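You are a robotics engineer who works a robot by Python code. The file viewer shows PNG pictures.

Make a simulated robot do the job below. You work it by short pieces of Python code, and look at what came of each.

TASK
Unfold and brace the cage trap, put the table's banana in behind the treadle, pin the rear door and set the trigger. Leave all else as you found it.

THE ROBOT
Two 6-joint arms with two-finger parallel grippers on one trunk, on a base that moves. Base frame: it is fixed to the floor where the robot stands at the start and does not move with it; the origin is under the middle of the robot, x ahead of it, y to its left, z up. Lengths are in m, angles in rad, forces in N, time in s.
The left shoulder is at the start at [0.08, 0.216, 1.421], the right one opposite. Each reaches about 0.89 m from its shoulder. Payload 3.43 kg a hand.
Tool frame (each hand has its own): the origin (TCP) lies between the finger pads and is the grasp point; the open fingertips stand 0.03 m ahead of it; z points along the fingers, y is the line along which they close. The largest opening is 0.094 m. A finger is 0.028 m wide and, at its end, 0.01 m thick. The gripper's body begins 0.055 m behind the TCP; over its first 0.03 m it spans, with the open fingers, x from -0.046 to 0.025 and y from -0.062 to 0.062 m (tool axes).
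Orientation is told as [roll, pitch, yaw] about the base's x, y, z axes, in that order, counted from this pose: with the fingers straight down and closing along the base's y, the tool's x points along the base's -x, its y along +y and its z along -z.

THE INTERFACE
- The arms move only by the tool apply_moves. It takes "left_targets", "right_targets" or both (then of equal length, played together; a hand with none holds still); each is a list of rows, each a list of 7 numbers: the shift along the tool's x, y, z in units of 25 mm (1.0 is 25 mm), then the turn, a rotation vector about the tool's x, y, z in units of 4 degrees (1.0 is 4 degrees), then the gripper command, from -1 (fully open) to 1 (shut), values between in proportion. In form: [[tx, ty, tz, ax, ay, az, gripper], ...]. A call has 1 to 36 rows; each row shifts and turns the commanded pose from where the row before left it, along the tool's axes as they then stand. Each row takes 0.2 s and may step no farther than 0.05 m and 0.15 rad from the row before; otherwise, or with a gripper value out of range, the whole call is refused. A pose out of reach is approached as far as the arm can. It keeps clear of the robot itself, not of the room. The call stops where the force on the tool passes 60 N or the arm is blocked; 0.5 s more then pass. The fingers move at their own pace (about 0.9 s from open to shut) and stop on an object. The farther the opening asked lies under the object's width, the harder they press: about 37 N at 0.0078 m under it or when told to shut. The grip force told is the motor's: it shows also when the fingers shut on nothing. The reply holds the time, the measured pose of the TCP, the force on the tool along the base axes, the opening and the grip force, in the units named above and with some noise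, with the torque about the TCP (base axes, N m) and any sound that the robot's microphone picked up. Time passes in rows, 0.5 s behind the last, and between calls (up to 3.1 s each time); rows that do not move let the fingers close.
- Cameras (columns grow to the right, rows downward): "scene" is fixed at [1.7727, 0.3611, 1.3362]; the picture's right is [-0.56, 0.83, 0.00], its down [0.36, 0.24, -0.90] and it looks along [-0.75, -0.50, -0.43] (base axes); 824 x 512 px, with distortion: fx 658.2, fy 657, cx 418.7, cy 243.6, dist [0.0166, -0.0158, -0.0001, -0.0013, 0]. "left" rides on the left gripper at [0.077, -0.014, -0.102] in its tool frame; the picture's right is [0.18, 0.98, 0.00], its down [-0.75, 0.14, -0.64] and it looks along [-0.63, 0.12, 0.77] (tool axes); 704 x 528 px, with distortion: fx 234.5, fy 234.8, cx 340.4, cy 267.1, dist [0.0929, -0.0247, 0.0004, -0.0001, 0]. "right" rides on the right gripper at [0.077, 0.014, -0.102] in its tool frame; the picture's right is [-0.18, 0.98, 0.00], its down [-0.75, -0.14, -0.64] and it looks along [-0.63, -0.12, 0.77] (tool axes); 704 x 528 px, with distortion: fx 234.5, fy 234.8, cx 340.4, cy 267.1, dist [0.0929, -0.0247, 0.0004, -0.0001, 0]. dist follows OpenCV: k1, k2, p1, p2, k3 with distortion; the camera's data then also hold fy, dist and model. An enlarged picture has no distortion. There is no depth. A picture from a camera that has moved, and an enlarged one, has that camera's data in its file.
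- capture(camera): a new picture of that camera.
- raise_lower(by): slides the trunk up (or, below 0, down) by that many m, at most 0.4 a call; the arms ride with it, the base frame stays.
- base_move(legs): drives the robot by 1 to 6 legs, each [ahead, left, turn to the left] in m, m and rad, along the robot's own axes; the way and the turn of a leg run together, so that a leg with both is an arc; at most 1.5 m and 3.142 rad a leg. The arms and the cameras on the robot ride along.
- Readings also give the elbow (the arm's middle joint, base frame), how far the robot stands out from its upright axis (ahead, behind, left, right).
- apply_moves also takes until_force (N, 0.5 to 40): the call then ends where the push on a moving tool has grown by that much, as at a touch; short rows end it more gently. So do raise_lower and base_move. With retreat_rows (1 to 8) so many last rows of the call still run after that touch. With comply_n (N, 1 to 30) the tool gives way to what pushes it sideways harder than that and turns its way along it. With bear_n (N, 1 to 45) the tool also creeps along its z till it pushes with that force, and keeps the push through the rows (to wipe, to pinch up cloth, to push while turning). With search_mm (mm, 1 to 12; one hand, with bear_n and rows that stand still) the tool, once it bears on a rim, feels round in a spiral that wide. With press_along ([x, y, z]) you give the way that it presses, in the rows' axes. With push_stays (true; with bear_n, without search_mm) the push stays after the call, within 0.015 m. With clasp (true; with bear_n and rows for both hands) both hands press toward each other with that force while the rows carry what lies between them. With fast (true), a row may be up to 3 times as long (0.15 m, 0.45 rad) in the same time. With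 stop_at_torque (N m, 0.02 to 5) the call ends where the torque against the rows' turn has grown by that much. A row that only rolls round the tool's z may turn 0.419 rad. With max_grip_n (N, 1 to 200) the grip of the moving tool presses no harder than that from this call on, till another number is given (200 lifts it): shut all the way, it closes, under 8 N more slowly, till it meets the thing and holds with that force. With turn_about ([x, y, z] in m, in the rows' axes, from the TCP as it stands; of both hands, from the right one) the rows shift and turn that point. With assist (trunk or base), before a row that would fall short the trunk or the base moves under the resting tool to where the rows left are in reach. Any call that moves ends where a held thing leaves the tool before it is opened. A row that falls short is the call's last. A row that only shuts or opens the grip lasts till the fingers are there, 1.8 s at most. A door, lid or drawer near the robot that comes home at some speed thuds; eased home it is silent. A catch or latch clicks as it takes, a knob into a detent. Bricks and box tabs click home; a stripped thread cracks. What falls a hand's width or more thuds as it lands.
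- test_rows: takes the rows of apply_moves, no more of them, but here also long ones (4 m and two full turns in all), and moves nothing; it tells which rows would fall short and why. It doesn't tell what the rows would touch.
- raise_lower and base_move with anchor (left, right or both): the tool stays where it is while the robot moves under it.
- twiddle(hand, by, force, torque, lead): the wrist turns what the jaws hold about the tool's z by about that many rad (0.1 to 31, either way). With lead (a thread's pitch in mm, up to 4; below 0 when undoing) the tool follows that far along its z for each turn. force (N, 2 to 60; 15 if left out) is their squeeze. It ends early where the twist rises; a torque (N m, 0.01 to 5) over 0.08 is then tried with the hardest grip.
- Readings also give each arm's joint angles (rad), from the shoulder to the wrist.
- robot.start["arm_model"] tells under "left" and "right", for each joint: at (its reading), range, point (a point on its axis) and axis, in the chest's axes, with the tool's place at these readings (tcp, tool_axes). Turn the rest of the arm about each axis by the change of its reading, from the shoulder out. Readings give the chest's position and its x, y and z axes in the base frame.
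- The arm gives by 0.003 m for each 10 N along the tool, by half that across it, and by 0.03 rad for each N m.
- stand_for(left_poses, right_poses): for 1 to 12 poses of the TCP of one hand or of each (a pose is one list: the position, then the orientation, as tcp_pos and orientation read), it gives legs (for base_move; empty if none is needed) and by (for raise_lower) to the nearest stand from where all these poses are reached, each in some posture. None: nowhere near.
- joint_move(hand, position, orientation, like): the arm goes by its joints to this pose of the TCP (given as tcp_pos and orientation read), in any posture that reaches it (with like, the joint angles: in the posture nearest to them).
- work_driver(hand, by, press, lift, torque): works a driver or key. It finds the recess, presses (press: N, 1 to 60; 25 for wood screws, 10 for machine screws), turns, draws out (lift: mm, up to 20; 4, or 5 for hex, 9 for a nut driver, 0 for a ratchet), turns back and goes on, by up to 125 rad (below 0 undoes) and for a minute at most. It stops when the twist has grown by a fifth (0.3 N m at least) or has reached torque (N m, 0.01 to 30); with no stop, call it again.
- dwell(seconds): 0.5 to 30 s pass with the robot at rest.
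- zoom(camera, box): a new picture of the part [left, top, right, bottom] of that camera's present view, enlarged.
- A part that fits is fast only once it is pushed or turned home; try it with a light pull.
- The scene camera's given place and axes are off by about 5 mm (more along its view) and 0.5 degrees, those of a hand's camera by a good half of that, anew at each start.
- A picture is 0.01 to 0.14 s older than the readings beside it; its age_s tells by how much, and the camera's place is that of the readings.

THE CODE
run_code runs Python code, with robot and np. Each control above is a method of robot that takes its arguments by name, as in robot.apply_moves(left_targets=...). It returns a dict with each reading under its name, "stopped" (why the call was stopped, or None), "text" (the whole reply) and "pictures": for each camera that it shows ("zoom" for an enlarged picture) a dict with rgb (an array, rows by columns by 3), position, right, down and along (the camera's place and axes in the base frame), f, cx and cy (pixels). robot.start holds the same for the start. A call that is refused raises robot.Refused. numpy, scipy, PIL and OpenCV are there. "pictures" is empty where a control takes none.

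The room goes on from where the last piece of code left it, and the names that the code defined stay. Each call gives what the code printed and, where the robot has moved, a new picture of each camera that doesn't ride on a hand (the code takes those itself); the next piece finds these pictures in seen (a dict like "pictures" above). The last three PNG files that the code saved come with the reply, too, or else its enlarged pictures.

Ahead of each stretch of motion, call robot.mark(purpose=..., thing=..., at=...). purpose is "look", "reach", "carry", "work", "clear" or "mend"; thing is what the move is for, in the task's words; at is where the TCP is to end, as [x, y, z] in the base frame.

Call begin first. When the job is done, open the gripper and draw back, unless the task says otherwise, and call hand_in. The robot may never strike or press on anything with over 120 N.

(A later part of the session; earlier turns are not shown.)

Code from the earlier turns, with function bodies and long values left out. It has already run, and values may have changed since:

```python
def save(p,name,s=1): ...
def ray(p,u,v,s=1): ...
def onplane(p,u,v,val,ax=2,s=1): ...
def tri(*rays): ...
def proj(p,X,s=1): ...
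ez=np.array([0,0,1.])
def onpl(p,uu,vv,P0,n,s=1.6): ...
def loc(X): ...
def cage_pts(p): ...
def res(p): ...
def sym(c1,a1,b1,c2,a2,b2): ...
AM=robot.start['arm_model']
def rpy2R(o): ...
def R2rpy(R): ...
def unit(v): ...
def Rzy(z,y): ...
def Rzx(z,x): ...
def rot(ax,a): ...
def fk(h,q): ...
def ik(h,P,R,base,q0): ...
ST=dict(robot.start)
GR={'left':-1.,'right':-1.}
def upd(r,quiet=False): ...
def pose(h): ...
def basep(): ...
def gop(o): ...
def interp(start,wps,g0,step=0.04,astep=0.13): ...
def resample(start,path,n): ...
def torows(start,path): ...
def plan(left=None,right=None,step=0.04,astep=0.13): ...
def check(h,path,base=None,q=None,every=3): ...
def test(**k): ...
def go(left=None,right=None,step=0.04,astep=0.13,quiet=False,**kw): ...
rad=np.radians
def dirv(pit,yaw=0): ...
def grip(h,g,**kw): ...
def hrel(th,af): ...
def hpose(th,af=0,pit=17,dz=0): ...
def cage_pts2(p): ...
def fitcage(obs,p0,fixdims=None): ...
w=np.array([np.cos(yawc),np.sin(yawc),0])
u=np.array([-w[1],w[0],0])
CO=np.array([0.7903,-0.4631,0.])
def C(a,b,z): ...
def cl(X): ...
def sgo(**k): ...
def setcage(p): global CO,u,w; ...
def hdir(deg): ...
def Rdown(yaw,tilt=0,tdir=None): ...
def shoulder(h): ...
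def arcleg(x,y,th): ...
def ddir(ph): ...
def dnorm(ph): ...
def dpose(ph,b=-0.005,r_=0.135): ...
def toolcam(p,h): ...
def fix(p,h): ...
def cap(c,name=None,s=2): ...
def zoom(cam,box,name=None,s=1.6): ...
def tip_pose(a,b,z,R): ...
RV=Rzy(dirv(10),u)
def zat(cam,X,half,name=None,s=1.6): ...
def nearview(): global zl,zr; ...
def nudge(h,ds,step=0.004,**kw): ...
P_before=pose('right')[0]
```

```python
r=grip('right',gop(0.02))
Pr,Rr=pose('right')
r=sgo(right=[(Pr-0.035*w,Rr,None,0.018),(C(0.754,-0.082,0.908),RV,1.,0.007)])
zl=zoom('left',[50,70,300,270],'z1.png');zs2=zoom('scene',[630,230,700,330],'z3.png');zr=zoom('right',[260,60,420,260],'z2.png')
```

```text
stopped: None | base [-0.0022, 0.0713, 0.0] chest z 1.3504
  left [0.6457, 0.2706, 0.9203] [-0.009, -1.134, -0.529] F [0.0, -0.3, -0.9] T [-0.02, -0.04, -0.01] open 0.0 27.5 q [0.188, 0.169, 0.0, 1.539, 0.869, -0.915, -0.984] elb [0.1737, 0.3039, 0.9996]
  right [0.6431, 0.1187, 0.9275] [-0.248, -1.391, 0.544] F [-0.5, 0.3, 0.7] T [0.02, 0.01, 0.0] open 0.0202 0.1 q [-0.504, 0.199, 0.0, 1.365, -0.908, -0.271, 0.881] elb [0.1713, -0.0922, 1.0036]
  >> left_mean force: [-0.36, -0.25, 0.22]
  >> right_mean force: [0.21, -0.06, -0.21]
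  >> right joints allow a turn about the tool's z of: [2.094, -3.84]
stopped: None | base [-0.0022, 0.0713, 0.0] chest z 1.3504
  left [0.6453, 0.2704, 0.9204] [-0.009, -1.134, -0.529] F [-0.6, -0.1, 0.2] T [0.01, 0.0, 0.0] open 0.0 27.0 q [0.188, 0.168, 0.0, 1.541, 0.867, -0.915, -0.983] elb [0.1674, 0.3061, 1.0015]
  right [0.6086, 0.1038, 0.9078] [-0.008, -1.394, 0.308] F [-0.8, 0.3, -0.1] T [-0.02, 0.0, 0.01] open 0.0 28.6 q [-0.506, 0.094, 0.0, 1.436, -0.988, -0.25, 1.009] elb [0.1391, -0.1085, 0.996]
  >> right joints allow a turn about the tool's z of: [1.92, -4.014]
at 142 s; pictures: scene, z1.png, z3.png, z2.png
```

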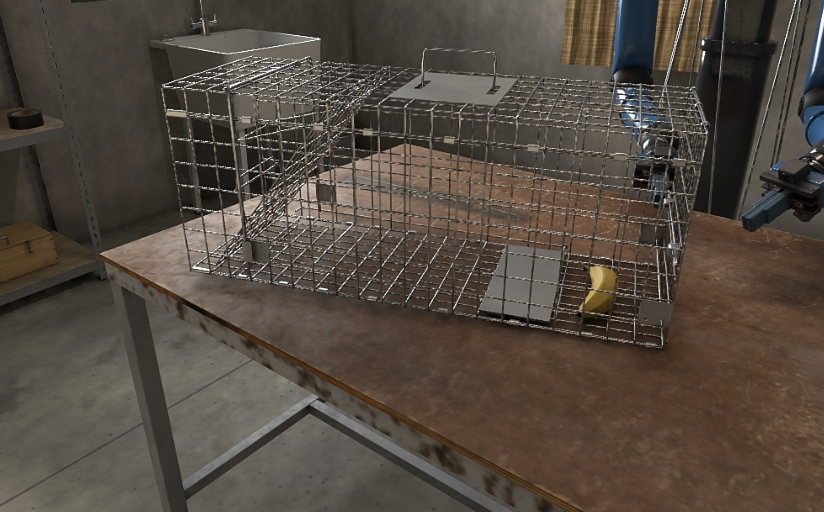

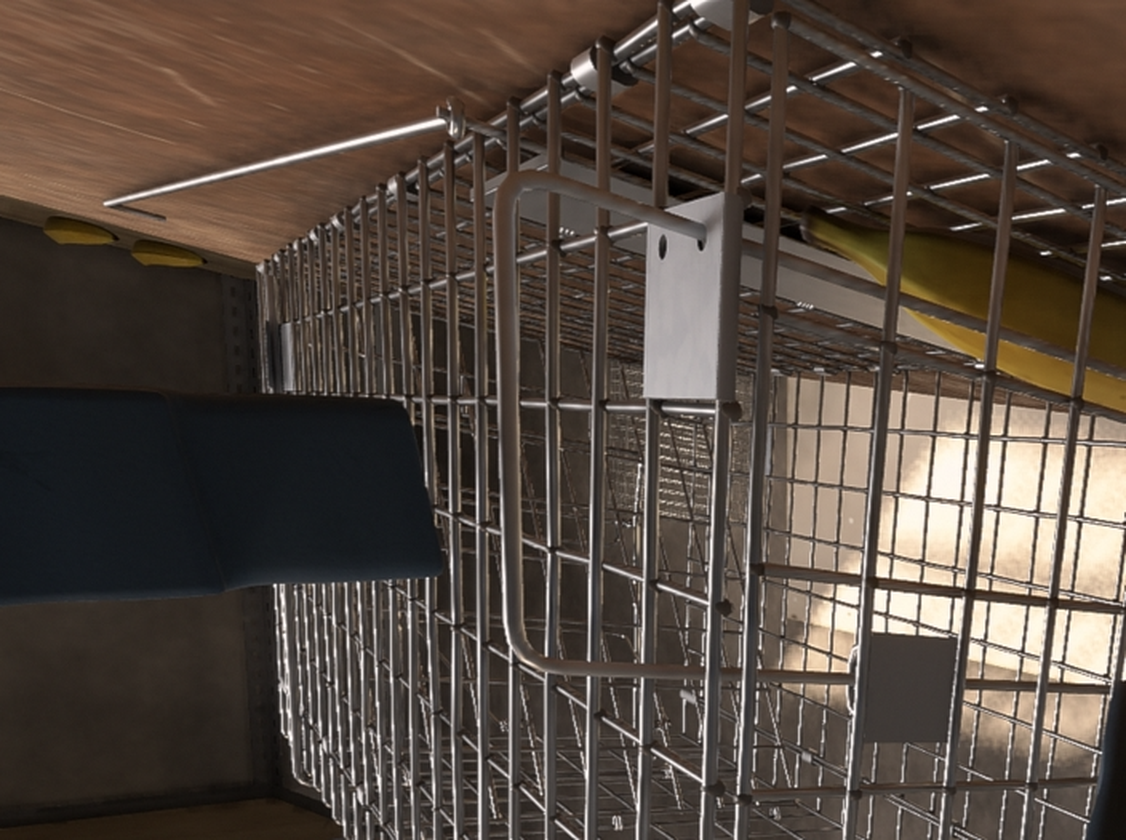

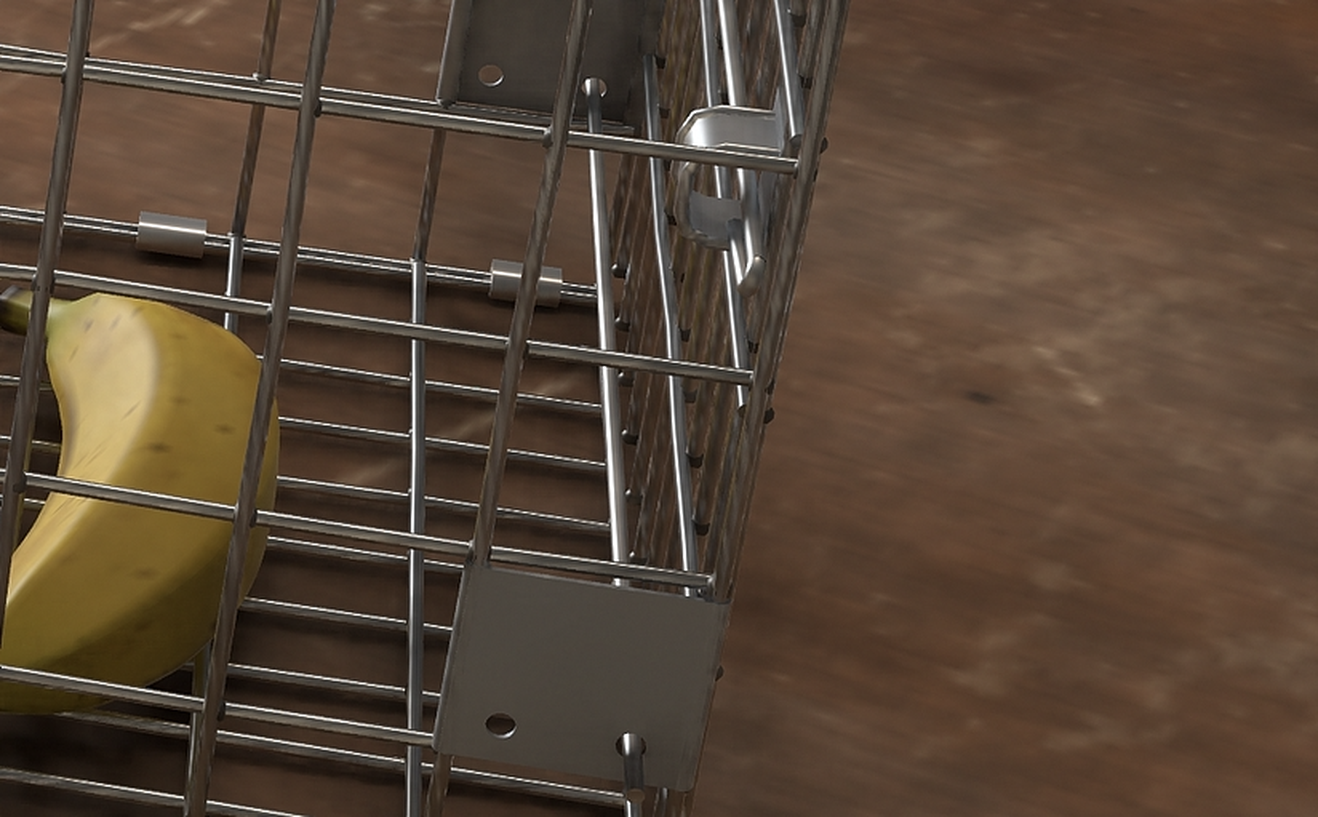

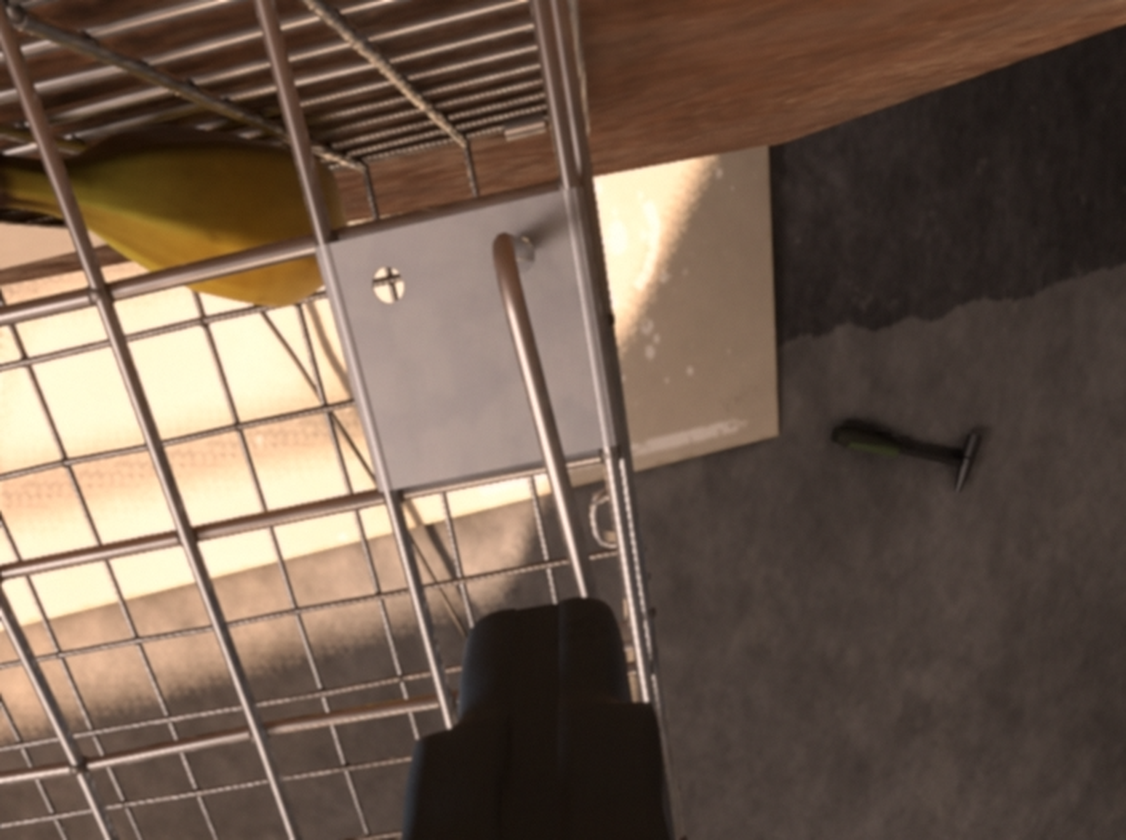

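```python
r=sgo(right=[(C(0.758,-0.077,0.906),RV,1.,0.007),(C(0.758,-0.043,0.906),RV,1.,0.004)],until_force=4)
print(cl(pose('right')[0]))
zl=zoom('left',[120,70,330,270],'z1.png');zs2=zoom('scene',[630,230,700,330],'z3.png');zl3=zoom('left',[335,160,435,260],'z2.png')
```

```text
stopped: None | base [-0.0022, 0.0713, 0.0] chest z 1.3504
  left [0.6452, 0.2703, 0.9206] [-0.009, -1.134, -0.529] F [0.6, 0.8, 0.3] T [0.0, -0.01, -0.03] open 0.0 27.0 q [0.188, 0.168, 0.0, 1.541, 0.867, -0.915, -0.983] elb [0.1674, 0.3061, 1.0015]
  right [0.6458, 0.1166, 0.9064] [-0.013, -1.396, 0.312] F [0.5, 0.4, -0.2] T [0.0, 0.06, 0.01] open 0.0 28.3 q [-0.49, 0.211, 0.0, 1.283, -1.093, -0.216, 1.114] elb [0.176, -0.0899, 1.0046]
  >> right joints allow a turn about the tool's z of: [1.92, -4.189]
[ 0.7568 -0.0435  0.9064]
at 145 s; pictures: scene, z1.png, z3.png, z2.png
```

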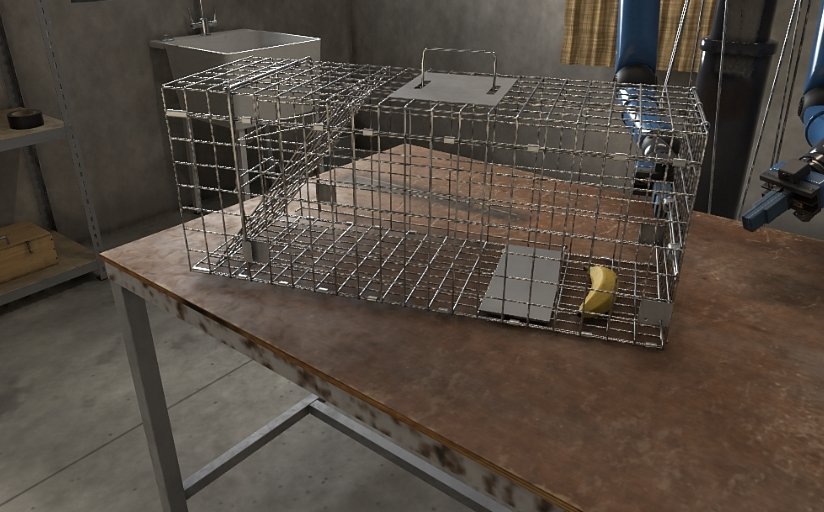

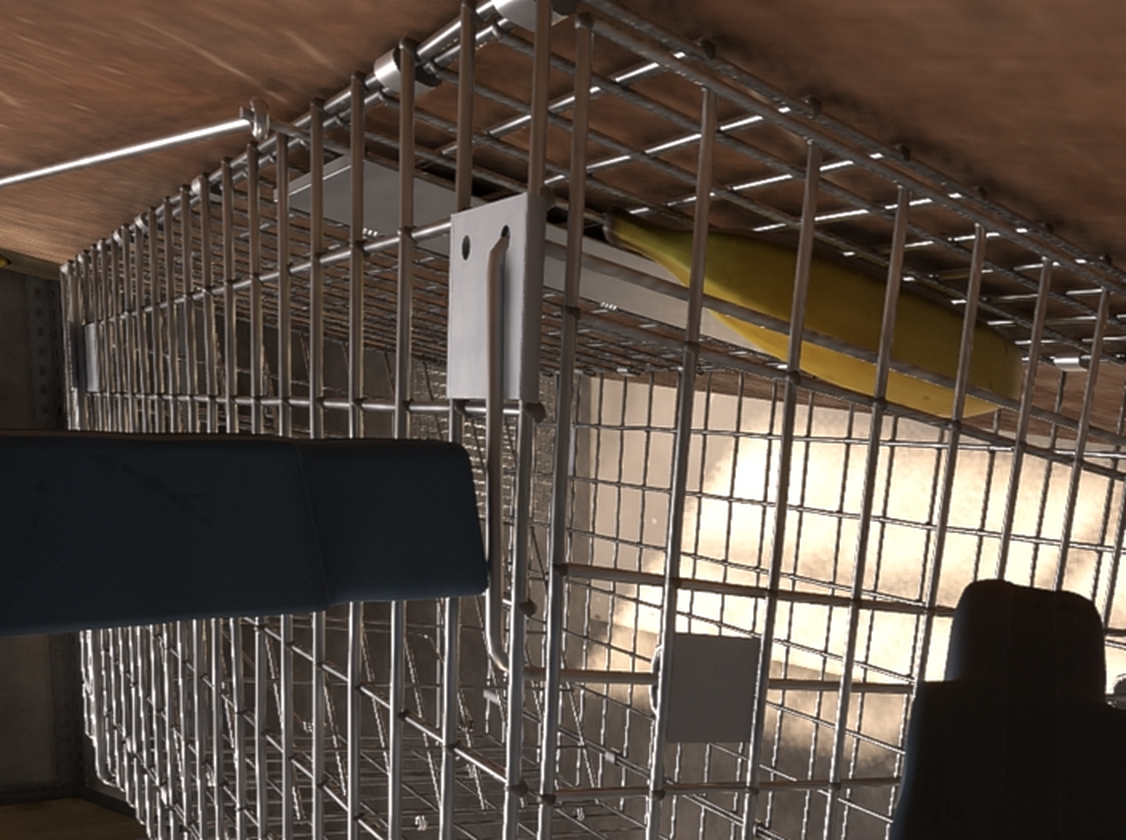

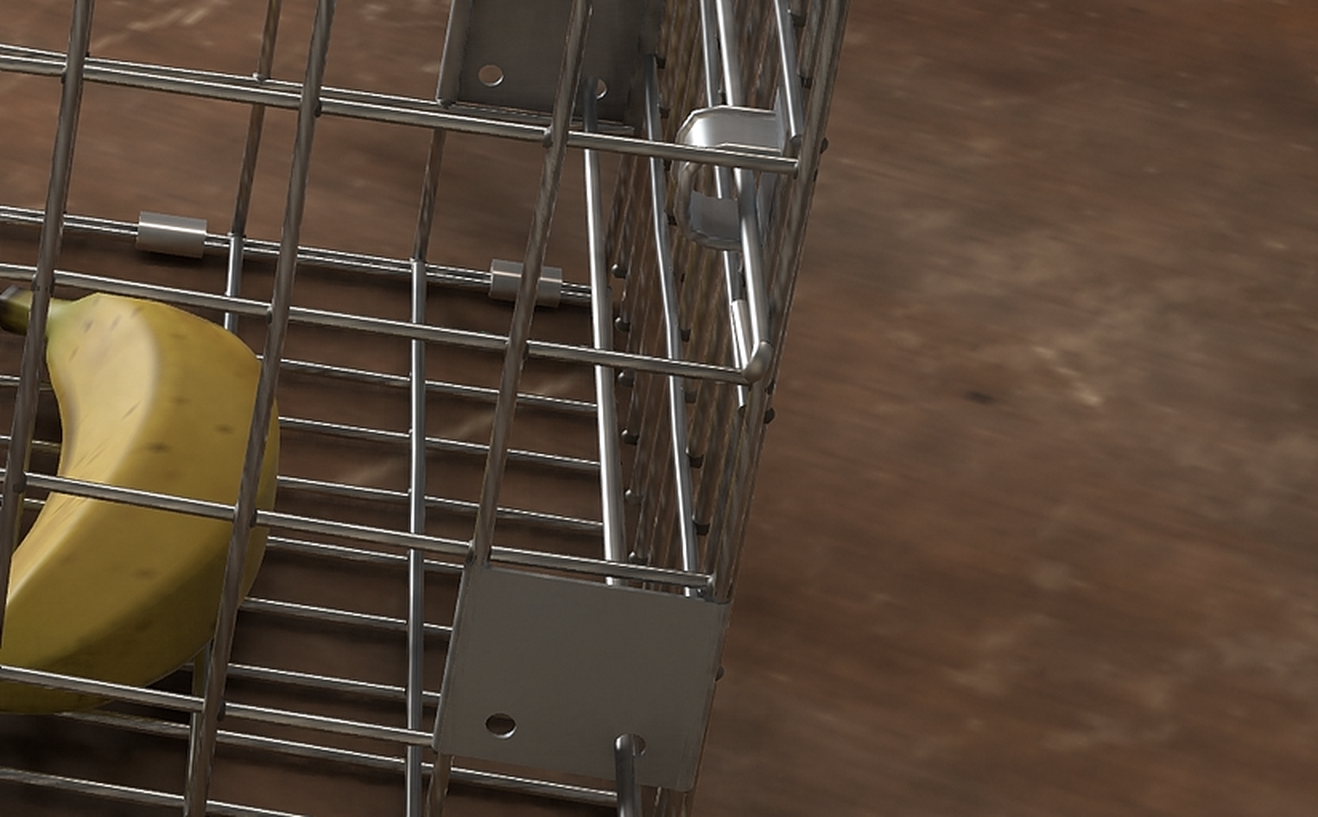

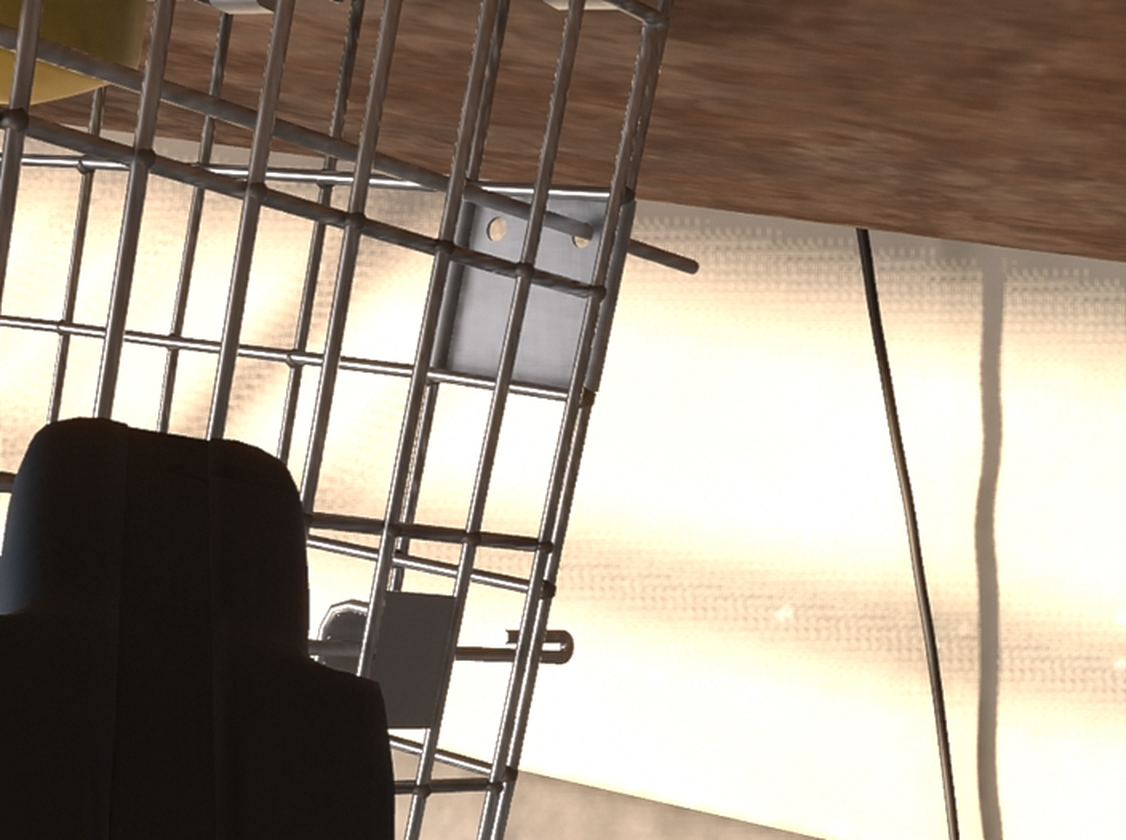

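```python
CO=CO-0.008*w
def Rin(pit,yaw=0):
    z=dirv(pit,90+yaw);return Rzy(z,np.cross(ez,dirv(0,90+yaw)))
def Rrod(lam,sl=0): return rot(w,-rad(sl))@rot(u,-rad(lam))@Rin(90)
print(Rrod(20)[:,2]@w,Rrod(0,28)[:,2]@u)
Lp_=[(C(0.05,0.069,0.845),Rin(36),0),(C(0.015,0.069,0.88),Rin(40),0),(C(-0.05,-0.03,0.9),Rin(50,-10),0),(C(0.1,-0.12,0.88),Rrod(30),0),(C(0.30,-0.045,0.832),Rrod(17),0),(C(0.31,-0.05,0.90),Rrod(45,15),0),(C(0.33,-0.04,0.97),Rrod(70,27),0)]
Rp_=[(C(0.05,0.203,0.97),Rin(15),0),(C(-0.01,0.2,0.90),Rzx(dirv(15,90),w-ez),0),(C(-0.0,0.19,0.84),Rzx(dirv(20,90),w),0),(C(-0.11,0.134,1.07),Rzx(dirv(0,90),w),0)]
Rp2=[(C(-0.0,0.19,0.84),Rzx(dirv(20,90),-w),0),(C(-0.11,0.134,1.07),Rzx(dirv(0,90),-w),0)]
for B5 in ([0.66,-1.08,rad(60),1.27],[0.58,-1.05,rad(50),1.25]):
    print(B5);check('left',Lp_,B5,q=[-0.5,0.5,0,1.3,-1,-1.2,0.8],every=1);check('right',Rp_,B5,q=[0,0.5,0,1.3,1,-0.8,-0.8],every=1);check('right',Rp2,B5,q=[0,0.5,0,1.3,1,-0.8,0.5],every=1)
```

```text
0.3420201433256687 -0.4694715627858907
[0.66, -1.08, np.float64(1.0471975511965976), 1.27]
left 0 [ 0.953 -0.529  0.845] q [-0.63  0.53  0.    1.13 -0.93 -1.52  1.43] err 0.000 elb [ 0.71 -0.82  0.98] wr [ 1.   -0.69  0.97]
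left 1 [ 0.963 -0.562  0.88 ] q [-0.68  0.53  0.    1.28 -0.88 -1.67  1.35] err 0.000 elb [ 0.71 -0.83  0.98] wr [ 1.01 -0.71  1.01]
left 2 [ 0.887 -0.653  0.9  ] q [-0.75  0.23  0.    1.89 -0.73 -1.88  1.09] err 0.000 elb [ 0.62 -0.87  0.93] wr [ 0.9  -0.78  1.06]
left 3 [ 0.757 -0.536  0.88 ] q [ 0.11  0.12  0.    2.03  0.4  -1.77  0.86] err 0.000 elb [ 0.55 -0.83  0.91] wr [ 0.66 -0.57  1.06]
left 4 [ 0.77  -0.323  0.832] q [ 0.18  0.76  0.    0.9   0.24 -1.49  0.64] err 0.000 elb [ 0.61 -0.64  1.03] wr [ 0.71 -0.34  1.03]
left 5 [ 0.763 -0.315  0.9  ] q [ 0.35  0.74  0.    0.99  0.8  -1.53  0.62] err 0.000 elb [ 0.56 -0.64  1.03] wr [ 0.61 -0.32  1.04]
left 6 [ 0.766 -0.293  0.97 ] q [ 0.42  0.72  0.    0.99  1.22 -1.39  0.71] err 0.000 elb [ 0.54 -0.64  1.02] wr [ 0.57 -0.32  1.03]
right 0 [ 1.081 -0.489  0.97 ] q [-0.    0.46  0.    1.42  1.01 -0.99 -0.98] err 0.000 elb [ 0.98 -0.95  0.96] wr [ 1.14 -0.68  1.02]
right 1 [ 1.096 -0.548  0.9  ] q [ 0.09  0.31  0.    1.43  1.14 -1.   -1.99] err 0.000 elb [ 0.97 -1.    0.94] wr [ 1.15 -0.74  0.95]
right 2 [ 1.083 -0.541  0.84 ] q [ 0.05  0.32  0.    1.28  1.11 -0.93 -2.83] err 0.000 elb [ 0.97 -0.99  0.94] wr [ 1.14 -0.73  0.91]
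right 3 [ 1.062 -0.663  1.07 ] q [ 0.21  0.1   0.    2.1   1.23 -1.14 -2.44] err 0.000 elb [ 0.93 -1.07  0.91] wr [ 1.12 -0.86  1.07]
right 0 [ 1.083 -0.541  0.84 ] q [ 0.05  0.32  0.    1.28  1.11 -0.93  0.31] err 0.000 elb [ 0.97 -0.99  0.94] wr [ 1.14 -0.73  0.91]
right 1 [ 1.062 -0.663  1.07 ] q [ 0.21  0.1   0.    2.1   1.23 -1.14  0.7 ] err 0.000 elb [ 0.93 -1.07  0.91] wr [ 1.12 -0.86  1.07]
[0.58, -1.05, np.float64(0.8726646259971648), 1.25]
left 0 [ 0.953 -0.529  0.845] q [-0.58  0.62  0.    1.04 -0.94 -1.62  1.51] err 0.000 elb [ 0.7  -0.78  0.98] wr [ 1.   -0.69  0.97]
left 1 [ 0.963 -0.562  0.88 ] q [-0.62  0.63  0.    1.17 -0.89 -1.75  1.43] err 0.000 elb [ 0.7  -0.79  0.98] wr [ 1.01 -0.71  1.01]
left 2 [ 0.887 -0.653  0.9  ] q [-0.72  0.33  0.    1.8  -0.77 -1.97  1.17] err 0.000 elb [ 0.62 -0.83  0.92] wr [ 0.9  -0.78  1.06]
left 3 [ 0.757 -0.536  0.88 ] q [ 0.1   0.09  0.    2.14  0.33 -1.79  1.04] err 0.000 elb [ 0.51 -0.79  0.89] wr [ 0.66 -0.57  1.06]
left 4 [ 0.77  -0.323  0.832] q [ 0.25  0.65  0.    1.17  0.22 -1.62  0.78] err 0.000 elb [ 0.57 -0.63  0.98] wr [ 0.71 -0.34  1.03]
left 5 [ 0.763 -0.315  0.9  ] q [ 0.43  0.6   0.    1.29  0.77 -1.58  0.81] err 0.000 elb [ 0.53 -0.62  0.97] wr [ 0.61 -0.32  1.04]
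left 6 [ 0.766 -0.293  0.97 ] q [ 0.5   0.58  0.    1.31  1.16 -1.37  0.91] err 0.000 elb [ 0.51 -0.63  0.97] wr [ 0.57 -0.32  1.03]
right 0 [ 1.081 -0.489  0.97 ] q [-0.05  0.64  0.    1.17  1.11 -1.07 -1.12] err 0.000 elb [ 0.95 -0.93  0.98] wr [ 1.14 -0.68  1.02]
right 1 [ 1.096 -0.548  0.9  ] q [ 0.04  0.51  0.    1.18  1.21 -1.1  -2.09] err 0.000 elb [ 0.94 -0.97  0.95] wr [ 1.15 -0.74  0.95]
right 2 [ 1.083 -0.541  0.84 ] q [ 0.01  0.52  0.    1.03  1.18 -1.03 -2.95] err 0.000 elb [ 0.93 -0.97  0.95] wr [ 1.14 -0.73  0.91]
right 3 [ 1.062 -0.663  1.07 ] q [ 0.18  0.3   0.    1.89  1.33 -1.25 -2.48] err 0.000 elb [ 0.91 -1.04  0.91] wr [ 1.12 -0.86  1.07]
right 0 [ 1.083 -0.541  0.84 ] q [ 0.01  0.52  0.    1.03  1.18 -1.03  0.19] err 0.000 elb [ 0.93 -0.97  0.95] wr [ 1.14 -0.73  0.91]
right 1 [ 1.062 -0.663  1.07 ] q [ 0.18  0.3   0.    1.89  1.33 -1.25  0.66] err 0.000 elb [ 0.91 -1.04  0.91] wr [ 1.12 -0.86  1.07]
at 145 s; pictures: none, as the robot has not moved
```

```python
print(CO,w,u)
print(pose('left'),pose('right'),basep())
print(ST.keys())
```

```text
[ 0.9014 -0.5966  0.    ] [0.9562 0.2929 0.    ] [-0.2929  0.9562  0.    ]
(array([0.6452, 0.2703, 0.9206]), array([[-0.3652,  0.5117,  0.7777],
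       [ 0.2135,  0.8592, -0.465 ],
       [-0.9061, -0.0038, -0.423 ]])) (array([0.6458, 0.1166, 0.9064]), array([[-0.1655, -0.2948,  0.9411],
       [-0.0534,  0.9556,  0.2899],
       [-0.9848, -0.0023, -0.1739]])) [-0.003, 0.0703, np.float64(0.002299995944346206), 1.3504]
dict_keys(['stopped', 'text', 'clock', 'left_tcp_pos', 'left_orientation', 'left_wrist_force', 'left_ft_torque', 'left_opening', 'left_gripper_force', 'left_joint angles', 'left_elbow', 'right_tcp_pos', 'right_orientation', 'right_wrist_force', 'right_ft_torque', 'right_opening', 'right_gripper_force', 'right_joint angles', 'right_elbow', 'trunk travel left (down, up)', 'robot x, y, heading', 'stands out', 'chest position', 'chest axes', 'pictures', 'arm_model', "left joints allow a turn about the tool's z of", "right joints allow a turn about the tool's z of", 'left_mean force', 'right_mean force', 'heard', 'stopped in row 6 (right hand)', 'stopped in row 9 (right hand)', 'right hand out of reach, approached as far as the arm can', 'left hand out of reach, approached as far as the arm can', 'stopped in row 6 (left hand)'])
at 145 s; pictures: none, as the robot has not moved
```

```python
p=cap('scene','s0.png')
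z=zat('scene',C(0.1,0.1,0.95),130,'s1.png')
print(GR, ST['stands out'], ST['trunk travel left (down, up)'])
```

```text
{'left': 1.0, 'right': 1.0} [0.682, 0.395, 0.367, 0.383] [-0.683, 0.157]
at 145 s; pictures: s0.png, s1.png
```

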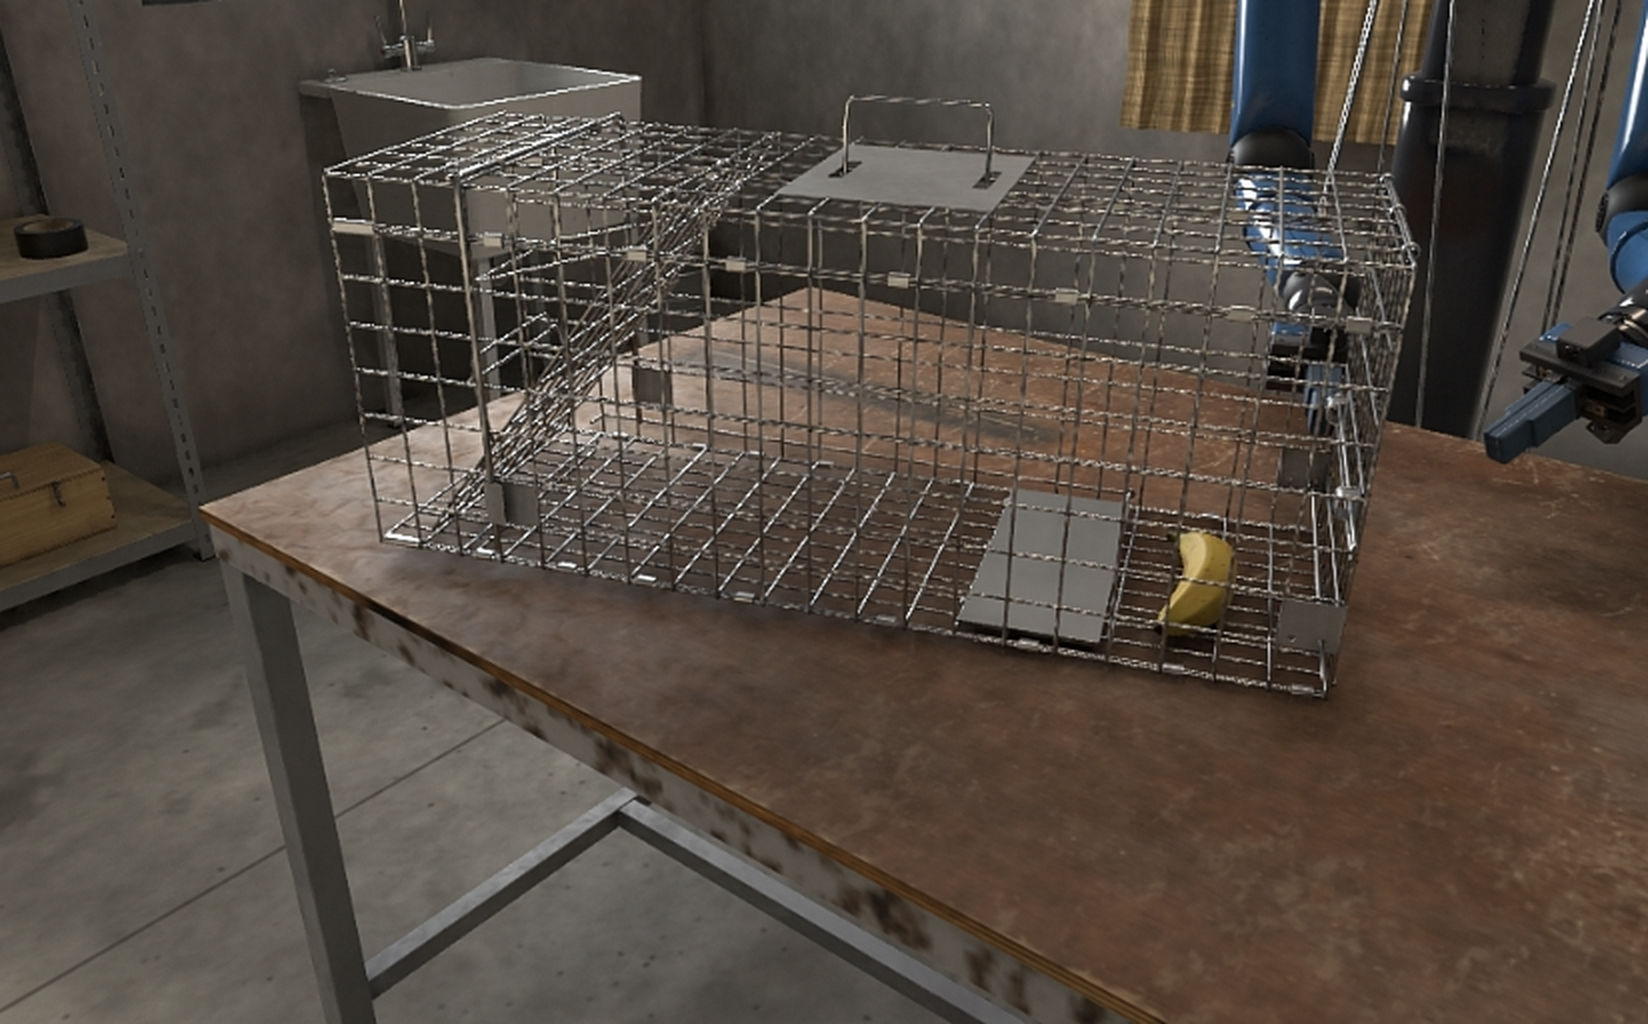

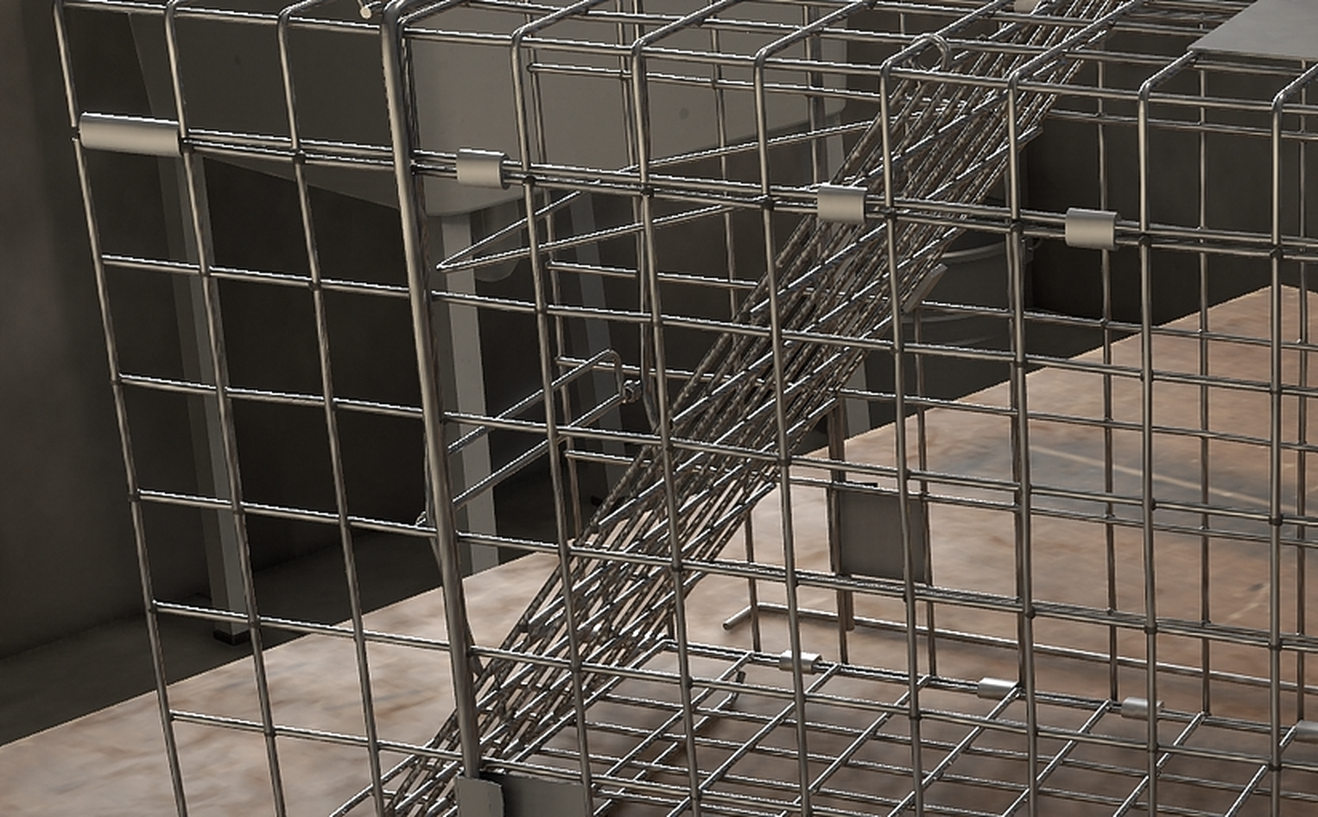

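```python
BF=[0.66,-1.10,rad(60),1.27]
def rel2now(P,R,B=BF):
    b=basep();Rr=rot(ez,b[2]-B[2]);return Rr@(np.array(P)-[B[0],B[1],B[3]])+[b[0],b[1],b[3]],Rr@R
print(AM['left']['range'])
PLf,RLf=C(-0.16,-0.10,0.93),Rin(36,-25)
PRf,RRf=C(-0.20,0.19,1.02),Rin(25,0)
PL,RL=rel2now(PLf,RLf);PR,RR=rel2now(PRf,RRf);print(PLf,PRf,PL,PR)
Pr,Rr_=pose('right');Pl,Rl_=pose('left')
kw=dict(left=[(Pl-0.05*Rl_[:,2],Rl_,None),(PL,RL,gop(0.018))],right=[(Pr-0.05*w+0.005*ez,Rr_,None,0.02),(PR,RR,gop(0.03))])
ps=plan(**kw)
for h in ps: check(h,ps[h],every=2)
test(**kw)
```

```text
[[-1.8675, 1.8675], [-1.15192, 2.16421], [0.0, 0.0], [0.03491, 2.56563], [-2.86234, 2.86234], [-2.00713, 2.00713], [-3.00197, 3.00197]]
[ 0.8526 -0.7789  0.93  ] [ 1.1416 -0.7322  1.02  ] [0.3714 0.0649 1.0104] [ 0.5569 -0.1616  1.1004]
left 0 [0.627 0.281 0.93 ] q [ 0.22  0.13  0.    1.63  0.86 -0.97 -0.97] err 0.000 elb [0.16 0.3  1.  ] wr [0.47 0.38 1.02]
left 2 [0.587 0.274 0.947] q [ 0.2  -0.    0.    1.84  0.74 -0.97 -0.8 ] err 0.000 elb [0.11 0.29 0.99] wr [0.42 0.36 1.04]
left 4 [0.539 0.228 0.961] q [-0.03 -0.16  0.    2.07  0.3  -0.87 -0.29] err 0.000 elb [0.05 0.29 0.99] wr [0.37 0.28 1.06]
left 6 [0.491 0.181 0.975] q [-0.35 -0.25  0.    2.22 -0.27 -0.96  0.31] err 0.000 elb [0.03 0.3  0.99] wr [0.32 0.2  1.08]
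left 8 [0.443 0.135 0.989] q [-0.71 -0.22  0.    2.26 -0.68 -1.29  0.75] err 0.000 elb [0.04 0.31 0.99] wr [0.27 0.12 1.1 ]
left 10 [0.395 0.088 1.003] q [-1.   -0.1   0.    2.22 -0.91 -1.67  0.98] err 0.000 elb [0.08 0.28 0.99] wr [0.23 0.04 1.12]
left 11 [0.371 0.065 1.01 ] q [-1.11 -0.02  0.    2.17 -0.99 -1.85  1.05] err 0.000 elb [0.09 0.26 0.99] wr [0.22 0.   1.13]
right 0 [0.63  0.112 0.908] q [-0.5   0.16  0.    1.35 -1.03 -0.23  1.06] err 0.000 elb [ 0.16 -0.1   1.  ] wr [0.44 0.05 0.94]
right 2 [0.598 0.102 0.911] q [-0.52  0.07  0.    1.48 -0.96 -0.27  0.98] err 0.000 elb [ 0.13 -0.11  0.99] wr [0.41 0.04 0.95]
right 4 [0.589 0.043 0.953] q [-0.32 -0.03  0.    1.76  0.24 -0.4  -0.25] err 0.000 elb [ 0.1  -0.14  0.99] wr [ 0.41 -0.04  1.  ]
right 6 [ 0.58  -0.015  0.995] q [-0.09 -0.04  0.    1.94  0.63 -0.75 -0.64] err 0.000 elb [ 0.1  -0.14  0.99] wr [ 0.41 -0.11  1.05]
right 8 [ 0.571 -0.074  1.037] q [ 0.13  0.02  0.    2.04  0.81 -1.13 -0.76] err 0.000 elb [ 0.12 -0.15  0.99] wr [ 0.42 -0.19  1.11]
right 10 [ 0.561 -0.132  1.079] q [ 0.33  0.15  0.    2.07  0.96 -1.47 -0.8 ] err 0.000 elb [ 0.16 -0.17  1.  ] wr [ 0.43 -0.26  1.16]
right 11 [ 0.557 -0.162  1.1  ] q [ 0.41  0.24  0.    2.05  1.03 -1.62 -0.79] err 0.000 elb [ 0.19 -0.19  1.01] wr [ 0.43 -0.3   1.19]
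12 left hand would fall short: row 12 (row 12: the arm would meet the robot's body; short by 0.024 m and 0.07 rad; no clear posture reaches the last pose from here; it does with the base -0.071 m ahead and -0.071 to the left; it does with the tool turned by [-0.14, -0.052, -0.209] rad about the base axes; with assist the robot looks for a place from which the rows are in reach)
at 145 s; pictures: scene
```

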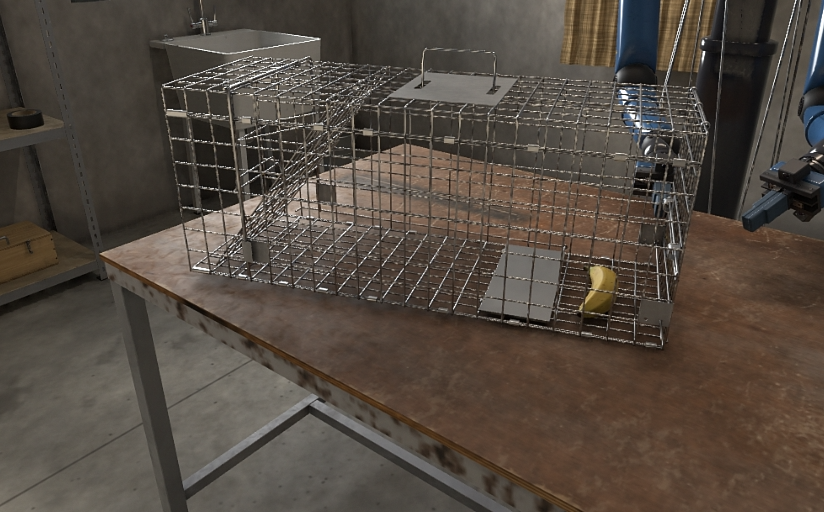

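```python
def longtest(seq,B):
    rows={'left':[],'right':[]};cur={h:pose(h) for h in rows}
    for st in seq:
        for h,pp in zip(('left','right'),st):
            if pp is None: rows[h].append([0,0,0,0,0,0,rows[h][-1][6] if rows[h] else GR[h]]);continue
            P,R=rel2now(pp[0],pp[1],B) if B is not None else pp[:2]
            rows[h]+=torows(cur[h],[(P,R,pp[2] if len(pp)>2 else 0.6)]);cur[h]=(P,R)
    return robot.test_rows(left_targets=rows['left'],right_targets=rows['right'])['text']
for B in ([0.66,-1.10,rad(60),1.27],[0.62,-1.09,rad(60),1.27],[0.70,-1.10,rad(68),1.27]):
    seq=[((C(-0.10,-0.08,0.93),Rin(36,-20)),(C(-0.20,0.17,1.02),Rin(20))),
     ((C(-0.05,0.069,0.90),Rin(36)),(C(-0.05,0.203,0.99),Rin(15))),
     ((C(0.05,0.069,0.845),Rin(36)),(C(0.05,0.203,0.97),Rin(15))),
     ((C(0.015,0.069,0.875),Rin(36)),(C(0.02,0.203,0.975),Rin(15))),
     (None,(C(-0.06,0.23,0.97),Rin(15))),
     (None,(C(-0.04,0.23,0.86),Rzx(dirv(25,95),w))),
     (None,(C(0.0,0.22,0.843),Rzx(dirv(25,95),w))),
     ((C(-0.08,-0.05,0.93),Rin(45)),None),
     ((C(0.1,-0.12,0.92),Rrod(17)),(C(-0.11,0.134,1.07),Rzx(dirv(0,90),w))),
     ((C(0.30,-0.045,0.832),Rrod(17)),None),
     ((C(0.33,-0.04,0.97),Rrod(65,27)),None)]
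    print(B,longtest(seq,B))
    q={h:None for h in ('left','right')}
    q['left']=[-0.9,0,0,2.1,-0.9,-1.6,1.0];q['right']=[0.41,0.24,0,2.05,1.03,-1.62,-0.79]
    for st in seq:
        for h,pp in zip(('left','right'),st):
            if pp is None: continue
            q[h],e,pts=ik(h,pp[0],pp[1],B,q[h]);print('  ',h,cl(pp[0]).round(2),q[h].round(2),'%.3f'%e,'elb',pts[3].round(2))
```

```text
[0.66, -1.1, np.float64(1.0471975511965976), 1.27] left hand would fall short: row 9 (row 9: joint 5 at its end (1 is at the shoulder); short by 0.043 m and 0.192 rad; another posture of the arm reaches the last pose; with assist the robot looks for a place from which the rows are in reach)
   left [-0.1  -0.08  0.93] [-0.92  0.03  0.    2.11 -0.95 -1.77  1.  ] 0.000 elb [ 0.56 -0.92  0.91]
   right [-0.2   0.17  1.02] [ 0.41  0.16  0.    2.09  1.09 -1.54 -0.82] 0.000 elb [ 0.96 -1.08  0.92]
   left [-0.05  0.07  0.9 ] [-0.78  0.54  0.    1.27 -0.96 -1.74  1.39] 0.000 elb [ 0.72 -0.87  0.98]
   right [-0.05  0.2   0.99] [ 0.13  0.34  0.    1.66  1.03 -1.16 -0.93] 0.000 elb [ 0.98 -1.01  0.94]
   left [0.05 0.07 0.84] [-0.6   0.56  0.    1.08 -0.93 -1.49  1.43] 0.000 elb [ 0.71 -0.83  0.98]
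   right [0.05 0.2  0.97] [-0.02  0.51  0.    1.34  1.01 -0.96 -1.01] 0.000 elb [ 0.99 -0.96  0.97]
   left [0.02 0.07 0.88] [-0.66  0.54  0.    1.2  -0.94 -1.6   1.38] 0.000 elb [ 0.72 -0.84  0.98]
   right [0.02 0.2  0.98] [ 0.02  0.45  0.    1.45  1.01 -1.02 -0.98] 0.000 elb [ 0.99 -0.97  0.96]
   right [-0.06  0.23  0.97] [ 0.18  0.37  0.    1.55  1.09 -1.17 -1.04] 0.000 elb [ 1.   -1.01  0.95]
   right [-0.04  0.23  0.86] [ 0.15  0.45  0.    1.2   1.05 -1.14 -2.79] 0.000 elb [ 1.   -0.99  0.96]
   right [-0.    0.22  0.84] [ 0.07  0.51  0.    1.05  1.07 -1.04 -2.84] 0.000 elb [ 1.   -0.97  0.97]
   left [-0.08 -0.05  0.93] [-0.81  0.27  0.    1.89 -0.9  -2.01  1.17] 0.001 elb [ 0.64 -0.89  0.93]
   left [ 0.1  -0.12  0.92] [ 0.06  0.3   0.    1.97  0.24 -2.01  0.9 ] 0.009 elb [ 0.58 -0.8   0.93]
   right [-0.11  0.13  1.07] [ 0.18  0.14  0.    2.05  1.21 -1.11 -2.44] 0.000 elb [ 0.94 -1.07  0.92]
   left [ 0.3  -0.04  0.83] [ 0.19  0.86  0.    0.73  0.24 -1.41  0.61] 0.000 elb [ 0.61 -0.64  1.06]
   left [ 0.33 -0.04  0.97] [ 0.42  0.85  0.    0.79  1.17 -1.42  0.66] 0.000 elb [ 0.54 -0.63  1.06]
[0.62, -1.09, np.float64(1.0471975511965976), 1.27] every row is in reach
   left [-0.1  -0.08  0.93] [-0.96  0.13  0.    1.99 -0.96 -1.79  1.04] 0.000 elb [ 0.56 -0.91  0.92]
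   right [-0.2   0.17  1.02] [ 0.49  0.23  0.    2.    1.14 -1.59 -0.87] 0.000 elb [ 0.95 -1.07  0.93]
   left [-0.05  0.07  0.9 ] [-0.82  0.67  0.    1.06 -0.95 -1.72  1.48] 0.000 elb [ 0.72 -0.86  1.01]
   right [-0.05  0.2   0.99] [ 0.21  0.39  0.    1.59  1.09 -1.21 -1.  ] 0.000 elb [ 0.96 -1.    0.95]
   left [0.05 0.07 0.84] [-0.64  0.69  0.    0.85 -0.94 -1.46  1.54] 0.000 elb [ 0.71 -0.81  1.01]
   right [0.05 0.2  0.97] [ 0.05  0.55  0.    1.28  1.07 -1.   -1.07] 0.000 elb [ 0.97 -0.94  0.98]
   left [0.02 0.07 0.88] [-0.7   0.66  0.    0.99 -0.94 -1.58  1.48] 0.000 elb [ 0.71 -0.83  1.01]
   right [0.02 0.2  0.98] [ 0.1   0.49  0.    1.38  1.07 -1.07 -1.05] 0.000 elb [ 0.96 -0.96  0.97]
   right [-0.06  0.23  0.97] [ 0.26  0.43  0.    1.47  1.14 -1.21 -1.1 ] 0.000 elb [ 0.98 -1.    0.96]
   right [-0.04  0.23  0.86] [ 0.22  0.51  0.    1.1   1.08 -1.19 -2.87] 0.000 elb [ 0.99 -0.97  0.97]
   right [-0.    0.22  0.84] [ 0.14  0.57  0.    0.95  1.1  -1.08 -2.92] 0.000 elb [ 0.99 -0.95  0.98]
   left [-0.08 -0.05  0.93] [-0.86  0.36  0.    1.75 -0.89 -2.01  1.24] 0.001 elb [ 0.63 -0.88  0.94]
   left [ 0.1  -0.12  0.92] [-0.04  0.34  0.    1.92  0.21 -2.01  0.98] 0.004 elb [ 0.56 -0.78  0.94]
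   right [-0.11  0.13  1.07] [ 0.27  0.18  0.    1.99  1.29 -1.18 -2.48] 0.000 elb [ 0.92 -1.06  0.92]
   left [ 0.3  -0.04  0.83] [ 0.13  0.88  0.    0.67  0.23 -1.37  0.67] 0.000 elb [ 0.59 -0.63  1.07]
   left [ 0.33 -0.04  0.97] [ 0.35  0.83  0.    0.84  1.15 -1.37  0.7 ] 0.000 elb [ 0.52 -0.62  1.05]
[0.7, -1.1, np.float64(1.1868238913561442), 1.27] left hand would fall short: row 9 (row 9: joint 5 at its end (1 is at the shoulder); short by 0.032 m and 0.14 rad; another posture of the arm reaches the last pose; with assist the robot looks for a place from which the rows are in reach)
   left [-0.1  -0.08  0.93] [-0.99 -0.    0.    2.15 -0.92 -1.72  0.96] 0.000 elb [ 0.57 -0.94  0.91]
   right [-0.2   0.17  1.02] [ 0.55  0.03  0.    2.26  1.09 -1.56 -0.79] 0.000 elb [ 0.97 -1.08  0.91]
   left [-0.05  0.07  0.9 ] [-0.87  0.51  0.    1.32 -0.96 -1.71  1.34] 0.000 elb [ 0.73 -0.88  0.97]
   right [-0.05  0.2   0.99] [ 0.24  0.21  0.    1.86  0.99 -1.17 -0.86] 0.000 elb [ 1.   -1.02  0.92]
   left [0.05 0.07 0.84] [-0.69  0.54  0.    1.11 -0.92 -1.45  1.39] 0.000 elb [ 0.72 -0.84  0.98]
   right [0.05 0.2  0.97] [ 0.07  0.37  0.    1.56  0.93 -0.96 -0.89] 0.000 elb [ 1.   -0.96  0.95]
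   left [0.02 0.07 0.88] [-0.75  0.52  0.    1.23 -0.93 -1.57  1.34] 0.000 elb [ 0.72 -0.86  0.97]
   right [0.02 0.2  0.98] [ 0.12  0.32  0.    1.66  0.94 -1.02 -0.88] 0.000 elb [ 1.   -0.98  0.94]
   right [-0.06  0.23  0.97] [ 0.3   0.24  0.    1.76  1.05 -1.17 -0.96] 0.000 elb [ 1.01 -1.01  0.93]
   right [-0.04  0.23  0.86] [ 0.26  0.29  0.    1.44  1.01 -1.16 -2.7 ] 0.000 elb [ 1.01 -1.    0.93]
   right [-0.    0.22  0.84] [ 0.18  0.34  0.    1.31  1.01 -1.05 -2.73] 0.000 elb [ 1.01 -0.98  0.94]
   left [-0.08 -0.05  0.93] [-0.89  0.24  0.    1.92 -0.88 -1.98  1.12] 0.000 elb [ 0.65 -0.91  0.93]
   left [ 0.1  -0.12  0.92] [-0.03  0.33  0.    1.92  0.25 -2.01  0.85] 0.008 elb [ 0.59 -0.81  0.94]
   right [-0.11  0.13  1.07] [ 0.27  0.    0.    2.21  1.17 -1.09 -2.39] 0.000 elb [ 0.95 -1.08  0.91]
   left [ 0.3  -0.04  0.83] [ 0.09  0.97  0.    0.51  0.25 -1.32  0.55] 0.000 elb [ 0.62 -0.64  1.09]
   left [ 0.33 -0.04  0.97] [ 0.31  0.98  0.    0.54  1.19 -1.4   0.53] 0.000 elb [ 0.55 -0.62  1.1 ]
at 145 s; pictures: scene
```

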